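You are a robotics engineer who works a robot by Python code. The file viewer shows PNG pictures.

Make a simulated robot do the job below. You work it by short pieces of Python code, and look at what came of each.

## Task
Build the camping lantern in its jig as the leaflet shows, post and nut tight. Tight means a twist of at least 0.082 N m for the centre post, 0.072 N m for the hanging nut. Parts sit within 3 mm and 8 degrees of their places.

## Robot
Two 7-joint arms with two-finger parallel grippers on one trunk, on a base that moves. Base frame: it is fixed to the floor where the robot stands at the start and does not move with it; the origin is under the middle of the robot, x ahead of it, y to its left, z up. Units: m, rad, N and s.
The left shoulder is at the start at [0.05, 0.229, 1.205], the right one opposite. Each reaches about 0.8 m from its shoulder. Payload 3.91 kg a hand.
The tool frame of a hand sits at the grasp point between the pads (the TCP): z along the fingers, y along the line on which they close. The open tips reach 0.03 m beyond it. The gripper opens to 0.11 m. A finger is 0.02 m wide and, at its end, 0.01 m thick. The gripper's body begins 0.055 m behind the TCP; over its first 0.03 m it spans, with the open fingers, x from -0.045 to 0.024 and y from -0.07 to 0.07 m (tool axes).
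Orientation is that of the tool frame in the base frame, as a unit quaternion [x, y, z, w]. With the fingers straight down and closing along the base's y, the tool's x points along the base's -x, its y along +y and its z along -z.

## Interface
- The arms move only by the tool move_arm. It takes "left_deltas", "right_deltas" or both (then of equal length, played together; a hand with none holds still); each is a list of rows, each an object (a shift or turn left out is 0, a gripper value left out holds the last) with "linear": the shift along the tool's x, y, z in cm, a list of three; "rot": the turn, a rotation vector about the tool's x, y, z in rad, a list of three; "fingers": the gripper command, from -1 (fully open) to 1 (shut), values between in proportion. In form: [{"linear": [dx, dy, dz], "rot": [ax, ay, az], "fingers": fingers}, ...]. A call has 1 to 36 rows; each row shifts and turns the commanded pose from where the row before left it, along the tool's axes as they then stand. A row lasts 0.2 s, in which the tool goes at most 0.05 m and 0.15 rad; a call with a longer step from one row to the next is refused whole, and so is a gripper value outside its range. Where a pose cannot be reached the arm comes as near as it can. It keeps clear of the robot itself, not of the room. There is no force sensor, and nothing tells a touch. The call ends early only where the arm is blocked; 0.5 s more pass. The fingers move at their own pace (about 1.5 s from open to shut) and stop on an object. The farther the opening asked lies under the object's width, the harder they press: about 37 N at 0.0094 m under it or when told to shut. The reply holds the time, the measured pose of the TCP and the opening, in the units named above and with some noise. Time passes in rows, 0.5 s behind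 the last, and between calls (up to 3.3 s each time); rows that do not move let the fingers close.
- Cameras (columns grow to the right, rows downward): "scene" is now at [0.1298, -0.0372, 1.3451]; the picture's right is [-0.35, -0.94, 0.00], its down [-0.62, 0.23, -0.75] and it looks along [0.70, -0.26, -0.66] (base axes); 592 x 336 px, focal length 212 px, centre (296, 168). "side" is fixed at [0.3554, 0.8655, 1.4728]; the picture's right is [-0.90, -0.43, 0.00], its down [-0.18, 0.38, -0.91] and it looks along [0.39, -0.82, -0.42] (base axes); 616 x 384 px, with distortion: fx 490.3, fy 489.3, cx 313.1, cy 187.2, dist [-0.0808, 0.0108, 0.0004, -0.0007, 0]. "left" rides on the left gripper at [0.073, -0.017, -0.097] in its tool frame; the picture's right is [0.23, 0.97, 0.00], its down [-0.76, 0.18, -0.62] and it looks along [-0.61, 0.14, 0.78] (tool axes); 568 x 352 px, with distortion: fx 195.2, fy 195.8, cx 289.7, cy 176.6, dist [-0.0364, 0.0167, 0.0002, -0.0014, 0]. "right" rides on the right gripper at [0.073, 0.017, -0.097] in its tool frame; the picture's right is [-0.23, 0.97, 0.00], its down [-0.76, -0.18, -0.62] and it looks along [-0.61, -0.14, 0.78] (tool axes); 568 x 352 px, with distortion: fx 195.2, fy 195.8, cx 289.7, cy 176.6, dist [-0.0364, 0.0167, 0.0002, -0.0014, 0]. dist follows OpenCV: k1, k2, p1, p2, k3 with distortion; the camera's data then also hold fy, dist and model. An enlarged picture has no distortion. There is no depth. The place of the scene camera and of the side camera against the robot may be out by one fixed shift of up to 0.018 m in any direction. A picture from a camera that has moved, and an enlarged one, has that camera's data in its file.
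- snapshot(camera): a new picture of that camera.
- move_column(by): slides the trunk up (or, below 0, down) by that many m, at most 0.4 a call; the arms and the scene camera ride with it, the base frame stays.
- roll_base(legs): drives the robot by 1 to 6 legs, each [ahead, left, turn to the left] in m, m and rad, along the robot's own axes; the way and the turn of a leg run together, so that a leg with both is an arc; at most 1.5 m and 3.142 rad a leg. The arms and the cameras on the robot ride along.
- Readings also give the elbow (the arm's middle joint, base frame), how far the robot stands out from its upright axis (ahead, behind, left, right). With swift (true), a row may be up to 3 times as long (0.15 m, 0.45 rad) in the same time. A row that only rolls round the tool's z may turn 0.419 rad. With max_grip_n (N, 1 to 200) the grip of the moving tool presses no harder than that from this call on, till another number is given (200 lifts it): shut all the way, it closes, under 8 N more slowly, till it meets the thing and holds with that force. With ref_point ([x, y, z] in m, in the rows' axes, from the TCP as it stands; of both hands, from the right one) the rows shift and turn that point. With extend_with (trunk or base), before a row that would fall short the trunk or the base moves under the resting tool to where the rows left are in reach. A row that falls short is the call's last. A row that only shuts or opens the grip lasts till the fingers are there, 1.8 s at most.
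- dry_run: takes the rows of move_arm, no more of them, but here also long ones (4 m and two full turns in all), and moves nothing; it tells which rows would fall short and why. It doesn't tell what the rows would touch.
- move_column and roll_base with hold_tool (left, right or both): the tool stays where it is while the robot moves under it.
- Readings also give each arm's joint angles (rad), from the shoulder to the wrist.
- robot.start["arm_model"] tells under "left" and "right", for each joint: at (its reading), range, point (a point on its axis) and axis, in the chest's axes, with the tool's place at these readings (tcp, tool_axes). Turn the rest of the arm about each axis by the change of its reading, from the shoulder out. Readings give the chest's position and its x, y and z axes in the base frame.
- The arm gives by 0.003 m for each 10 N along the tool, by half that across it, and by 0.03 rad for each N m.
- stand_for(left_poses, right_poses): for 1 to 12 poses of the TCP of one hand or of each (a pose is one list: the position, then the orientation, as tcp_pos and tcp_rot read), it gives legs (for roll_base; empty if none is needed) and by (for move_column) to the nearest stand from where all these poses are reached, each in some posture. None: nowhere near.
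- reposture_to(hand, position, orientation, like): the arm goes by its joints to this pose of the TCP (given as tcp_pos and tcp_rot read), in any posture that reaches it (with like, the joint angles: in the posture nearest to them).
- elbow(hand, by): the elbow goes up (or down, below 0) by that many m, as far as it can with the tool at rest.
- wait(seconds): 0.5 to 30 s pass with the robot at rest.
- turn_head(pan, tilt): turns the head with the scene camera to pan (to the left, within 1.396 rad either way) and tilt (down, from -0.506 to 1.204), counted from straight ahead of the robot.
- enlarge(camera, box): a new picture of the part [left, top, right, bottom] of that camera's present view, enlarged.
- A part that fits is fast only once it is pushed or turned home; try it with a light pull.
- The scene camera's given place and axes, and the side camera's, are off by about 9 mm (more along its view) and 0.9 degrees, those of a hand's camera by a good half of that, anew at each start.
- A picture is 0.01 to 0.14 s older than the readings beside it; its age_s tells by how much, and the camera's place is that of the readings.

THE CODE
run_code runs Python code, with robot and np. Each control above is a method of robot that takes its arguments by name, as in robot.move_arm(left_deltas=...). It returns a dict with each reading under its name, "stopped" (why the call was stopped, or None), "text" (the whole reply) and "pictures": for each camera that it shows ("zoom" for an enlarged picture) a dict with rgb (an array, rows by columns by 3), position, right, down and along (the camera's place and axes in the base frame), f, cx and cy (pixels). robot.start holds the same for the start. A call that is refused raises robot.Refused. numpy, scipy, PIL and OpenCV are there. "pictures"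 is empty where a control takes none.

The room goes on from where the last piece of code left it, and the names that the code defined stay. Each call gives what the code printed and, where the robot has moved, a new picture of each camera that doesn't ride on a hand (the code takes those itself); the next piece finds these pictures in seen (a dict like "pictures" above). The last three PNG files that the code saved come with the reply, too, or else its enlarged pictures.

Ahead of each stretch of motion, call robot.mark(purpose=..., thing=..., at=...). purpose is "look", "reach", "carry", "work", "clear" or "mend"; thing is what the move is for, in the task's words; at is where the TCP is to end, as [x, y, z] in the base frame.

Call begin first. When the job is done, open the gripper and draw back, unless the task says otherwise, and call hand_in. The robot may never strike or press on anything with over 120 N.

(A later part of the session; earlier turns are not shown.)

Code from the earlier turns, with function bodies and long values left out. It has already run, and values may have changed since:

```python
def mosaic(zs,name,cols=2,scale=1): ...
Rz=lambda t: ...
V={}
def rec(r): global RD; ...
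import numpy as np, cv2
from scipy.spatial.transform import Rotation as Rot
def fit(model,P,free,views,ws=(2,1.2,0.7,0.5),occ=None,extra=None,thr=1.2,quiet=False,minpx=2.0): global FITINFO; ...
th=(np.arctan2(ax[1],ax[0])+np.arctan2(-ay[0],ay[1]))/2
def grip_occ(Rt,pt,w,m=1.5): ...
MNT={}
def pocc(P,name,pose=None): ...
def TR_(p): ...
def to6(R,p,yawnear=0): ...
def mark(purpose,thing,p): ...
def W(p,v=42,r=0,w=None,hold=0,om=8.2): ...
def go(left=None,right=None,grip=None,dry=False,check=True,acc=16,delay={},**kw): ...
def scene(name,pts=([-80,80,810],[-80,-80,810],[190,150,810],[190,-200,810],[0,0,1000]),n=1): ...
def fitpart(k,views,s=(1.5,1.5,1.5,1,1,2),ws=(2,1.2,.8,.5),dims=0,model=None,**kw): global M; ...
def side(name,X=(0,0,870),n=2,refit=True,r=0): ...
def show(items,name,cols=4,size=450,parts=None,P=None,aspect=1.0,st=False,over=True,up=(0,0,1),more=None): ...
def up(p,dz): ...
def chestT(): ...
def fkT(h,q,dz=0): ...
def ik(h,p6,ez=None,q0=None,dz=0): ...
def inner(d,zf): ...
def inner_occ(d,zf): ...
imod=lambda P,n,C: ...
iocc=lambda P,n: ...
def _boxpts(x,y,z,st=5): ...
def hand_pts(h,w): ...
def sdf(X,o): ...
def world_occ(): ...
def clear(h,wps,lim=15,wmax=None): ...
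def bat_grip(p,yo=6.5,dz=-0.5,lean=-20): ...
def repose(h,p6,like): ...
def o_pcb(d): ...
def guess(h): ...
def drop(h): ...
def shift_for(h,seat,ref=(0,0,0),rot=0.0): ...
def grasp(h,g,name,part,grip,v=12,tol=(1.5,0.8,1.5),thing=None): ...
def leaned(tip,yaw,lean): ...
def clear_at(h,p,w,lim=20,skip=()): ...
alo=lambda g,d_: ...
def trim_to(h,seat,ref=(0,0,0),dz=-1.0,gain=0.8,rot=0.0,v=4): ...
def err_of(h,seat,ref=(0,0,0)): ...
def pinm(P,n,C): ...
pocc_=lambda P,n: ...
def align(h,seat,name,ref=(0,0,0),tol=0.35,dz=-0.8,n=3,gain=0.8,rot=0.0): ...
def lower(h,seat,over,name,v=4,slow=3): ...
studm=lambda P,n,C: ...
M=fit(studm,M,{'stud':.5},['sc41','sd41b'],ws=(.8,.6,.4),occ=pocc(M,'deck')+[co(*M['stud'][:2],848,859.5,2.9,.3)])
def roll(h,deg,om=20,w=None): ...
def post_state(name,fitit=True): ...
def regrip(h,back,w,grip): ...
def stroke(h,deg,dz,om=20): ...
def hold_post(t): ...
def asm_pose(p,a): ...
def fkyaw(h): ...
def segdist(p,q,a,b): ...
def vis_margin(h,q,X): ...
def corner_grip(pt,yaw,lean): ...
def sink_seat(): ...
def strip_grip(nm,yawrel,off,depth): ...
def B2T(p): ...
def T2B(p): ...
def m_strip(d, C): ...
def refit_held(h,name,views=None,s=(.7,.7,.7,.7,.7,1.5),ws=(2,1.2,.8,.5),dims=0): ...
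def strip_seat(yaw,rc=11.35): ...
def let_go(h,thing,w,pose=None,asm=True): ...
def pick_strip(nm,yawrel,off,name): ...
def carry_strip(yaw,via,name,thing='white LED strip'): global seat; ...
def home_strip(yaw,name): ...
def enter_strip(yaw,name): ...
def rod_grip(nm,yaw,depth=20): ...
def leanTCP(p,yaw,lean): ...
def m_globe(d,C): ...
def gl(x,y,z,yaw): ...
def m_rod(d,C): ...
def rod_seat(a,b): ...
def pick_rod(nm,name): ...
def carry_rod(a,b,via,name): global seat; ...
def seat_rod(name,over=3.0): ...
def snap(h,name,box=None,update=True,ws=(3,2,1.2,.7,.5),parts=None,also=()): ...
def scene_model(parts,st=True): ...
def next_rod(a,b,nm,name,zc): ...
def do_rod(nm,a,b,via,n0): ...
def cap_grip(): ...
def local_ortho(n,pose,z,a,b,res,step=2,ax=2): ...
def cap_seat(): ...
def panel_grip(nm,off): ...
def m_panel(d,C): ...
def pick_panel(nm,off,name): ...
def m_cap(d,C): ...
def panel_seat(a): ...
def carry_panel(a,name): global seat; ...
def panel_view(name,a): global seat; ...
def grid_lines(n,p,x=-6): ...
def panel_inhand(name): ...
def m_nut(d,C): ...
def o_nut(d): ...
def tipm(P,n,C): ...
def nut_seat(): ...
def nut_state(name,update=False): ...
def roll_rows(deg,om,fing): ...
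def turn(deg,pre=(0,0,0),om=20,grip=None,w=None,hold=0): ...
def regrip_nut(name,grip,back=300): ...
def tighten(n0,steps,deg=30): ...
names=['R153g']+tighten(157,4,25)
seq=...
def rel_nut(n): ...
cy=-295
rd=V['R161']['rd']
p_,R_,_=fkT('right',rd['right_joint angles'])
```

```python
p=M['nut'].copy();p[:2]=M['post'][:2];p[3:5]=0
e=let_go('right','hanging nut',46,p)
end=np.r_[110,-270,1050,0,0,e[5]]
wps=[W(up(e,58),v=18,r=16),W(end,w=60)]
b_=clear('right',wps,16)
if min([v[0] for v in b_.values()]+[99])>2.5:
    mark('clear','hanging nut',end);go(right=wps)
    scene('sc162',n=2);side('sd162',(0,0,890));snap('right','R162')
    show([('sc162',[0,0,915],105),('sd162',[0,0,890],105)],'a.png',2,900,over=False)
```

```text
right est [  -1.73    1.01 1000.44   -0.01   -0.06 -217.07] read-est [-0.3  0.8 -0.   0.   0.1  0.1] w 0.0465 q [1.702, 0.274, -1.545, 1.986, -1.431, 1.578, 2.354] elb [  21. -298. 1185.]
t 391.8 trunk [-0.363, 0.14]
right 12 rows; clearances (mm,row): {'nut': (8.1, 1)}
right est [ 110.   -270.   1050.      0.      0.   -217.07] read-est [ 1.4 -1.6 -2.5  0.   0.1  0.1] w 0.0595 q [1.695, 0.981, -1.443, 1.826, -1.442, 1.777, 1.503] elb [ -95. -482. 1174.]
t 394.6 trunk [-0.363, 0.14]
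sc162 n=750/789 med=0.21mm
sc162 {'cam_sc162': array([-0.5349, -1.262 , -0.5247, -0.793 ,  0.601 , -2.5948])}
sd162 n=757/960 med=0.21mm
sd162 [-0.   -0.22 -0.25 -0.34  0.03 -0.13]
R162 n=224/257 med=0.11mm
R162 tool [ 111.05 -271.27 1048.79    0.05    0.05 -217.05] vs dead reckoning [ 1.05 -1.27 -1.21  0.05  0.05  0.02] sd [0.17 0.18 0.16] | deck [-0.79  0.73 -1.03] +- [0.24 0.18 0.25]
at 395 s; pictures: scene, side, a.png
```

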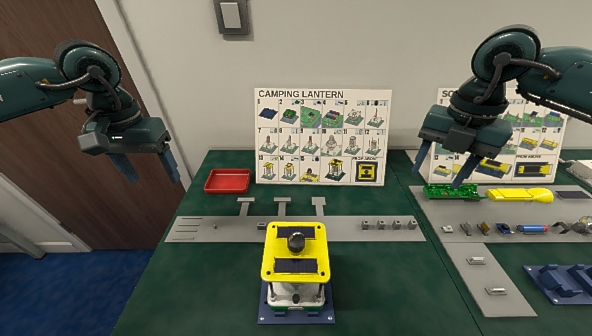

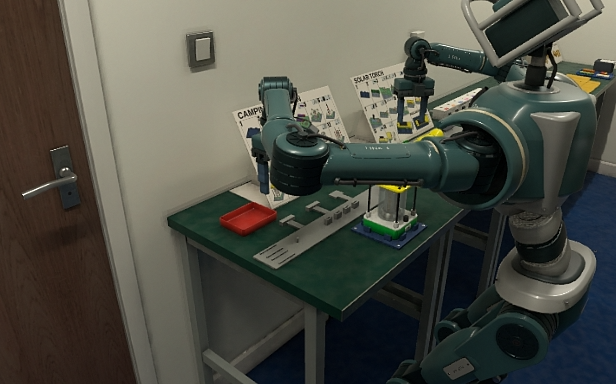

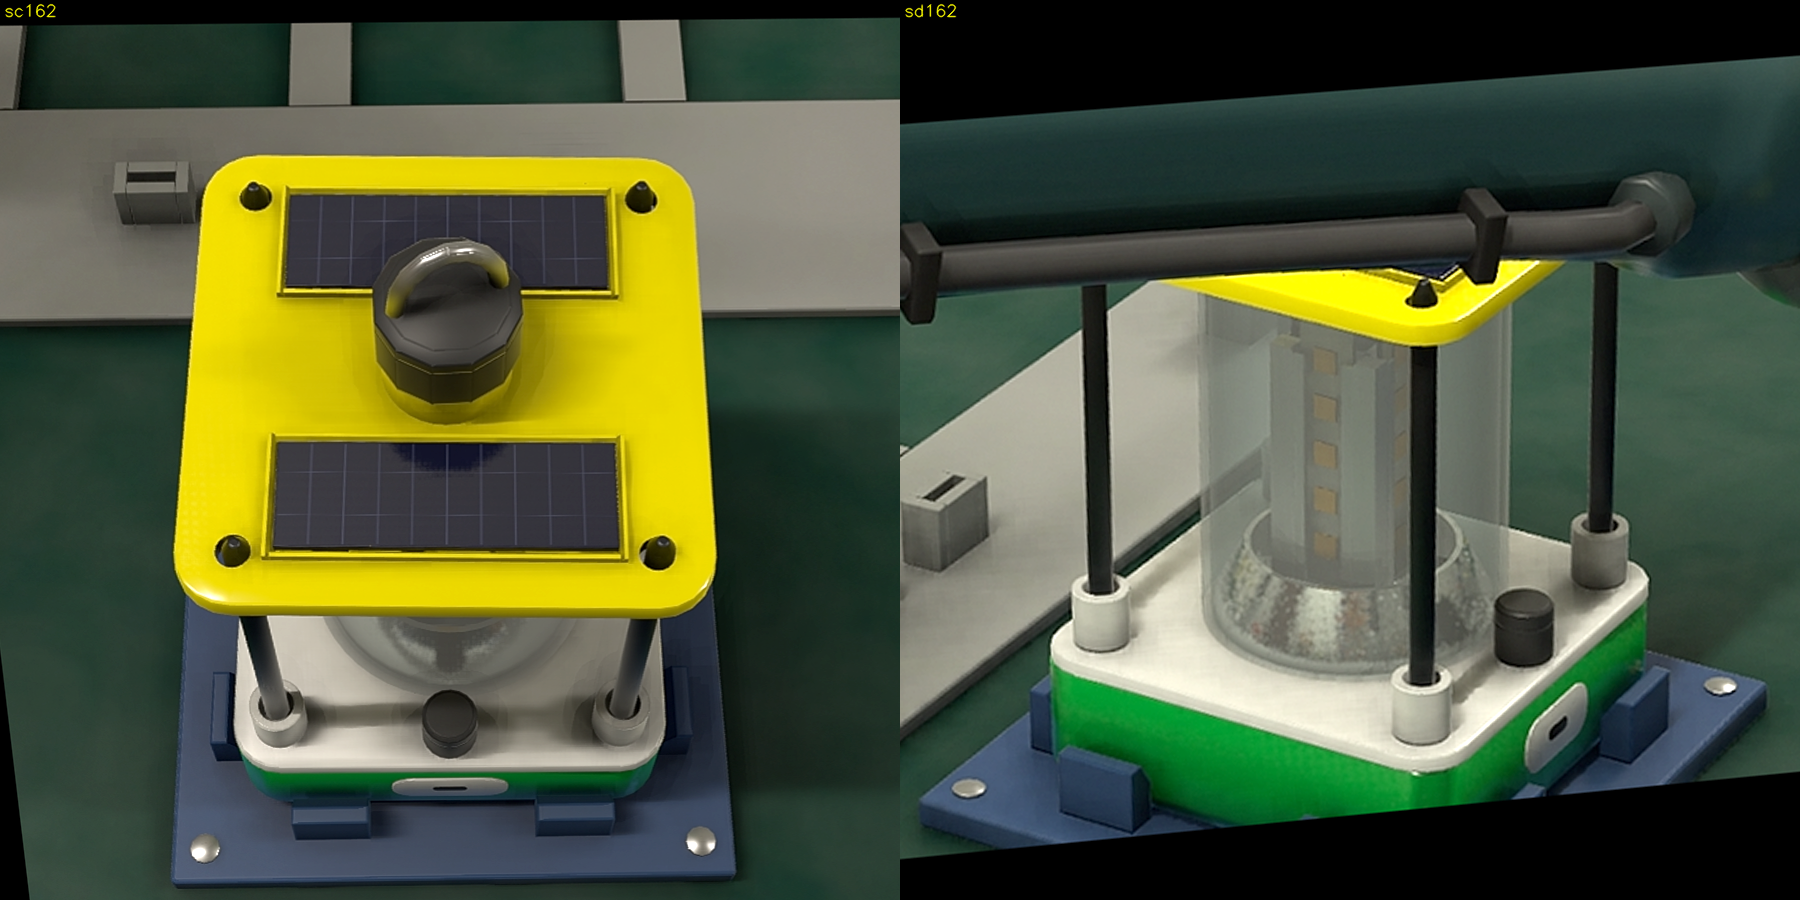

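```python
Mb={k:v.copy() for k,v in M.items()}
for k_,s_ in(('deck',(1,1,.5,.3,.3,1)),('knob',(1,1,.5,.3,.3,.01)),('cap',(1,1,.7,.5,.5,1)),('globe',(1,1,.5,.3,.3,.01)),('ring',(1,1,.5,.3,.3,.01)),('rod1',(.5,.5,.7,.5,.5,.01)),('rod2',(.5,.5,.7,.5,.5,.01)),('rod3',(.5,.5,.7,.5,.5,.01)),('rod4',(.5,.5,.7,.5,.5,.01)),('panel1',(1,1,.5,.5,.5,1)),('panel2',(1,1,.5,.5,.5,1)),('nut',(.5,.5,.7,.3,.3,3))):
    try: fitpart(k_,['sc162','sd162'],s=s_,ws=(1.5,1,.7,.5),quiet=True)
    except Exception as ex: print(k_,ex)
print(grid_lines('sc162',M['panel1'],0)[1],grid_lines('sc162',M['panel2'],6)[1])
a_=robot.snapshot(camera='side')['pictures']['side']['rgb'];b_=robot.start['pictures']['side']['rgb']
mosaic([cv2.resize(x[80:330,150:520],None,fx=2.4,fy=2.4,interpolation=cv2.INTER_CUBIC) for x in(b_,a_)],'a.png',2)
print(RD['left_width'], RD['right_width'])
```

```text
deck [ -0.86   0.4  839.63  -0.08   0.05  -0.61] change [-0.07 -0.33 -0.   -0.08  0.05  0.42] sd [0.07 0.09 0.09 0.1  0.09 0.08]
knob [-46.95   1.02 848.85  -0.03   0.04  -0.97] change [-0.2  -0.5   0.04 -0.03  0.04 -0.  ] sd [0.1  0.1  0.14 0.28 0.28 0.01]
cap [ -1.33   0.83 952.01   0.23   0.02  -1.3 ] change [-0.34  0.07 -0.01  0.22  0.06 -0.21] sd [0.1  0.06 0.14 0.15 0.1  0.08]
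globe [ -1.22   0.07 848.97  -0.01   0.02   0.09] change [-0.1  -0.27  0.36 -0.04  0.02  0.  ] sd [0.11 0.15 0.19 0.23 0.17 0.01]
ring [ -0.69   0.04 848.28   0.03   0.02  -0.03] change [ 0.09 -0.23 -0.3   0.02  0.03 -0.  ] sd [0.13 0.2  0.16 0.22 0.22 0.01]
rod1 [-43.61  44.09 848.86   0.04   0.05  -0.21] change [-0.57 -0.43  0.26  0.04  0.05  0.  ] sd [0.17 0.15 0.23 0.12 0.13 0.01]
rod2 [ 42.73  42.9  848.7   -0.05  -0.19  -0.21] change [-0.28 -0.07  0.1  -0.05 -0.19  0.  ] sd [0.28 0.39 0.35 0.21 0.2  0.01]
rod3 [-44.56 -41.99 848.63   0.16   0.08  -0.21] change [ 0.03 -0.47  0.03  0.16  0.08 -0.  ] sd [0.21 0.19 0.54 0.16 0.2  0.01]
rod4 [ 41.44 -43.02 848.61  -0.1   -0.01  -0.21] change [-0.01  0.05  0.01 -0.1  -0.01  0.  ] sd [0.42 0.44 0.62 0.23 0.3  0.01]
panel1 [-32.41   1.46 957.39   0.28   0.31  -0.86] change [-0.4  -0.2   0.39  0.28  0.36  0.35] sd [0.14 0.08 0.24 0.36 0.4  0.24]
panel2 [ 29.44   0.15 957.12  -0.06   0.21  -1.16] change [-0.54 -0.19  0.08 -0.06  0.25  0.05] sd [0.24 0.12 0.32 0.41 0.45 0.36]
nut [   -0.72     0.69   966.91     0.04    -0.13 -1064.68] change [-0.19 -0.24  0.57  0.04 -0.13  3.21] sd [0.19 0.08 0.3  0.25 0.26 0.68]
[ 6.9907 -0.2156] [7.0027 0.0756]
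0.0754 0.0595
at 395 s; pictures: a.png
```

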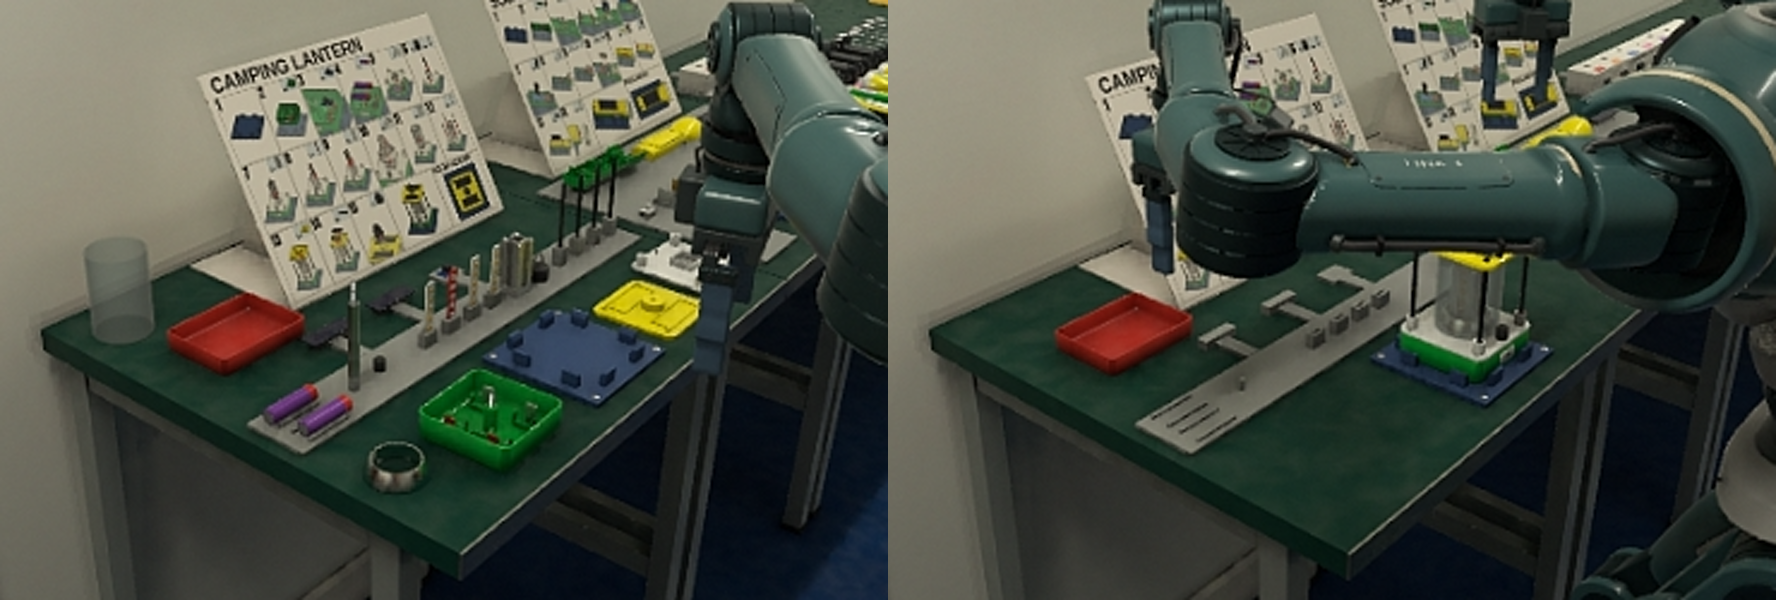

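Request:
hand_in()

```text
Handed in.
```

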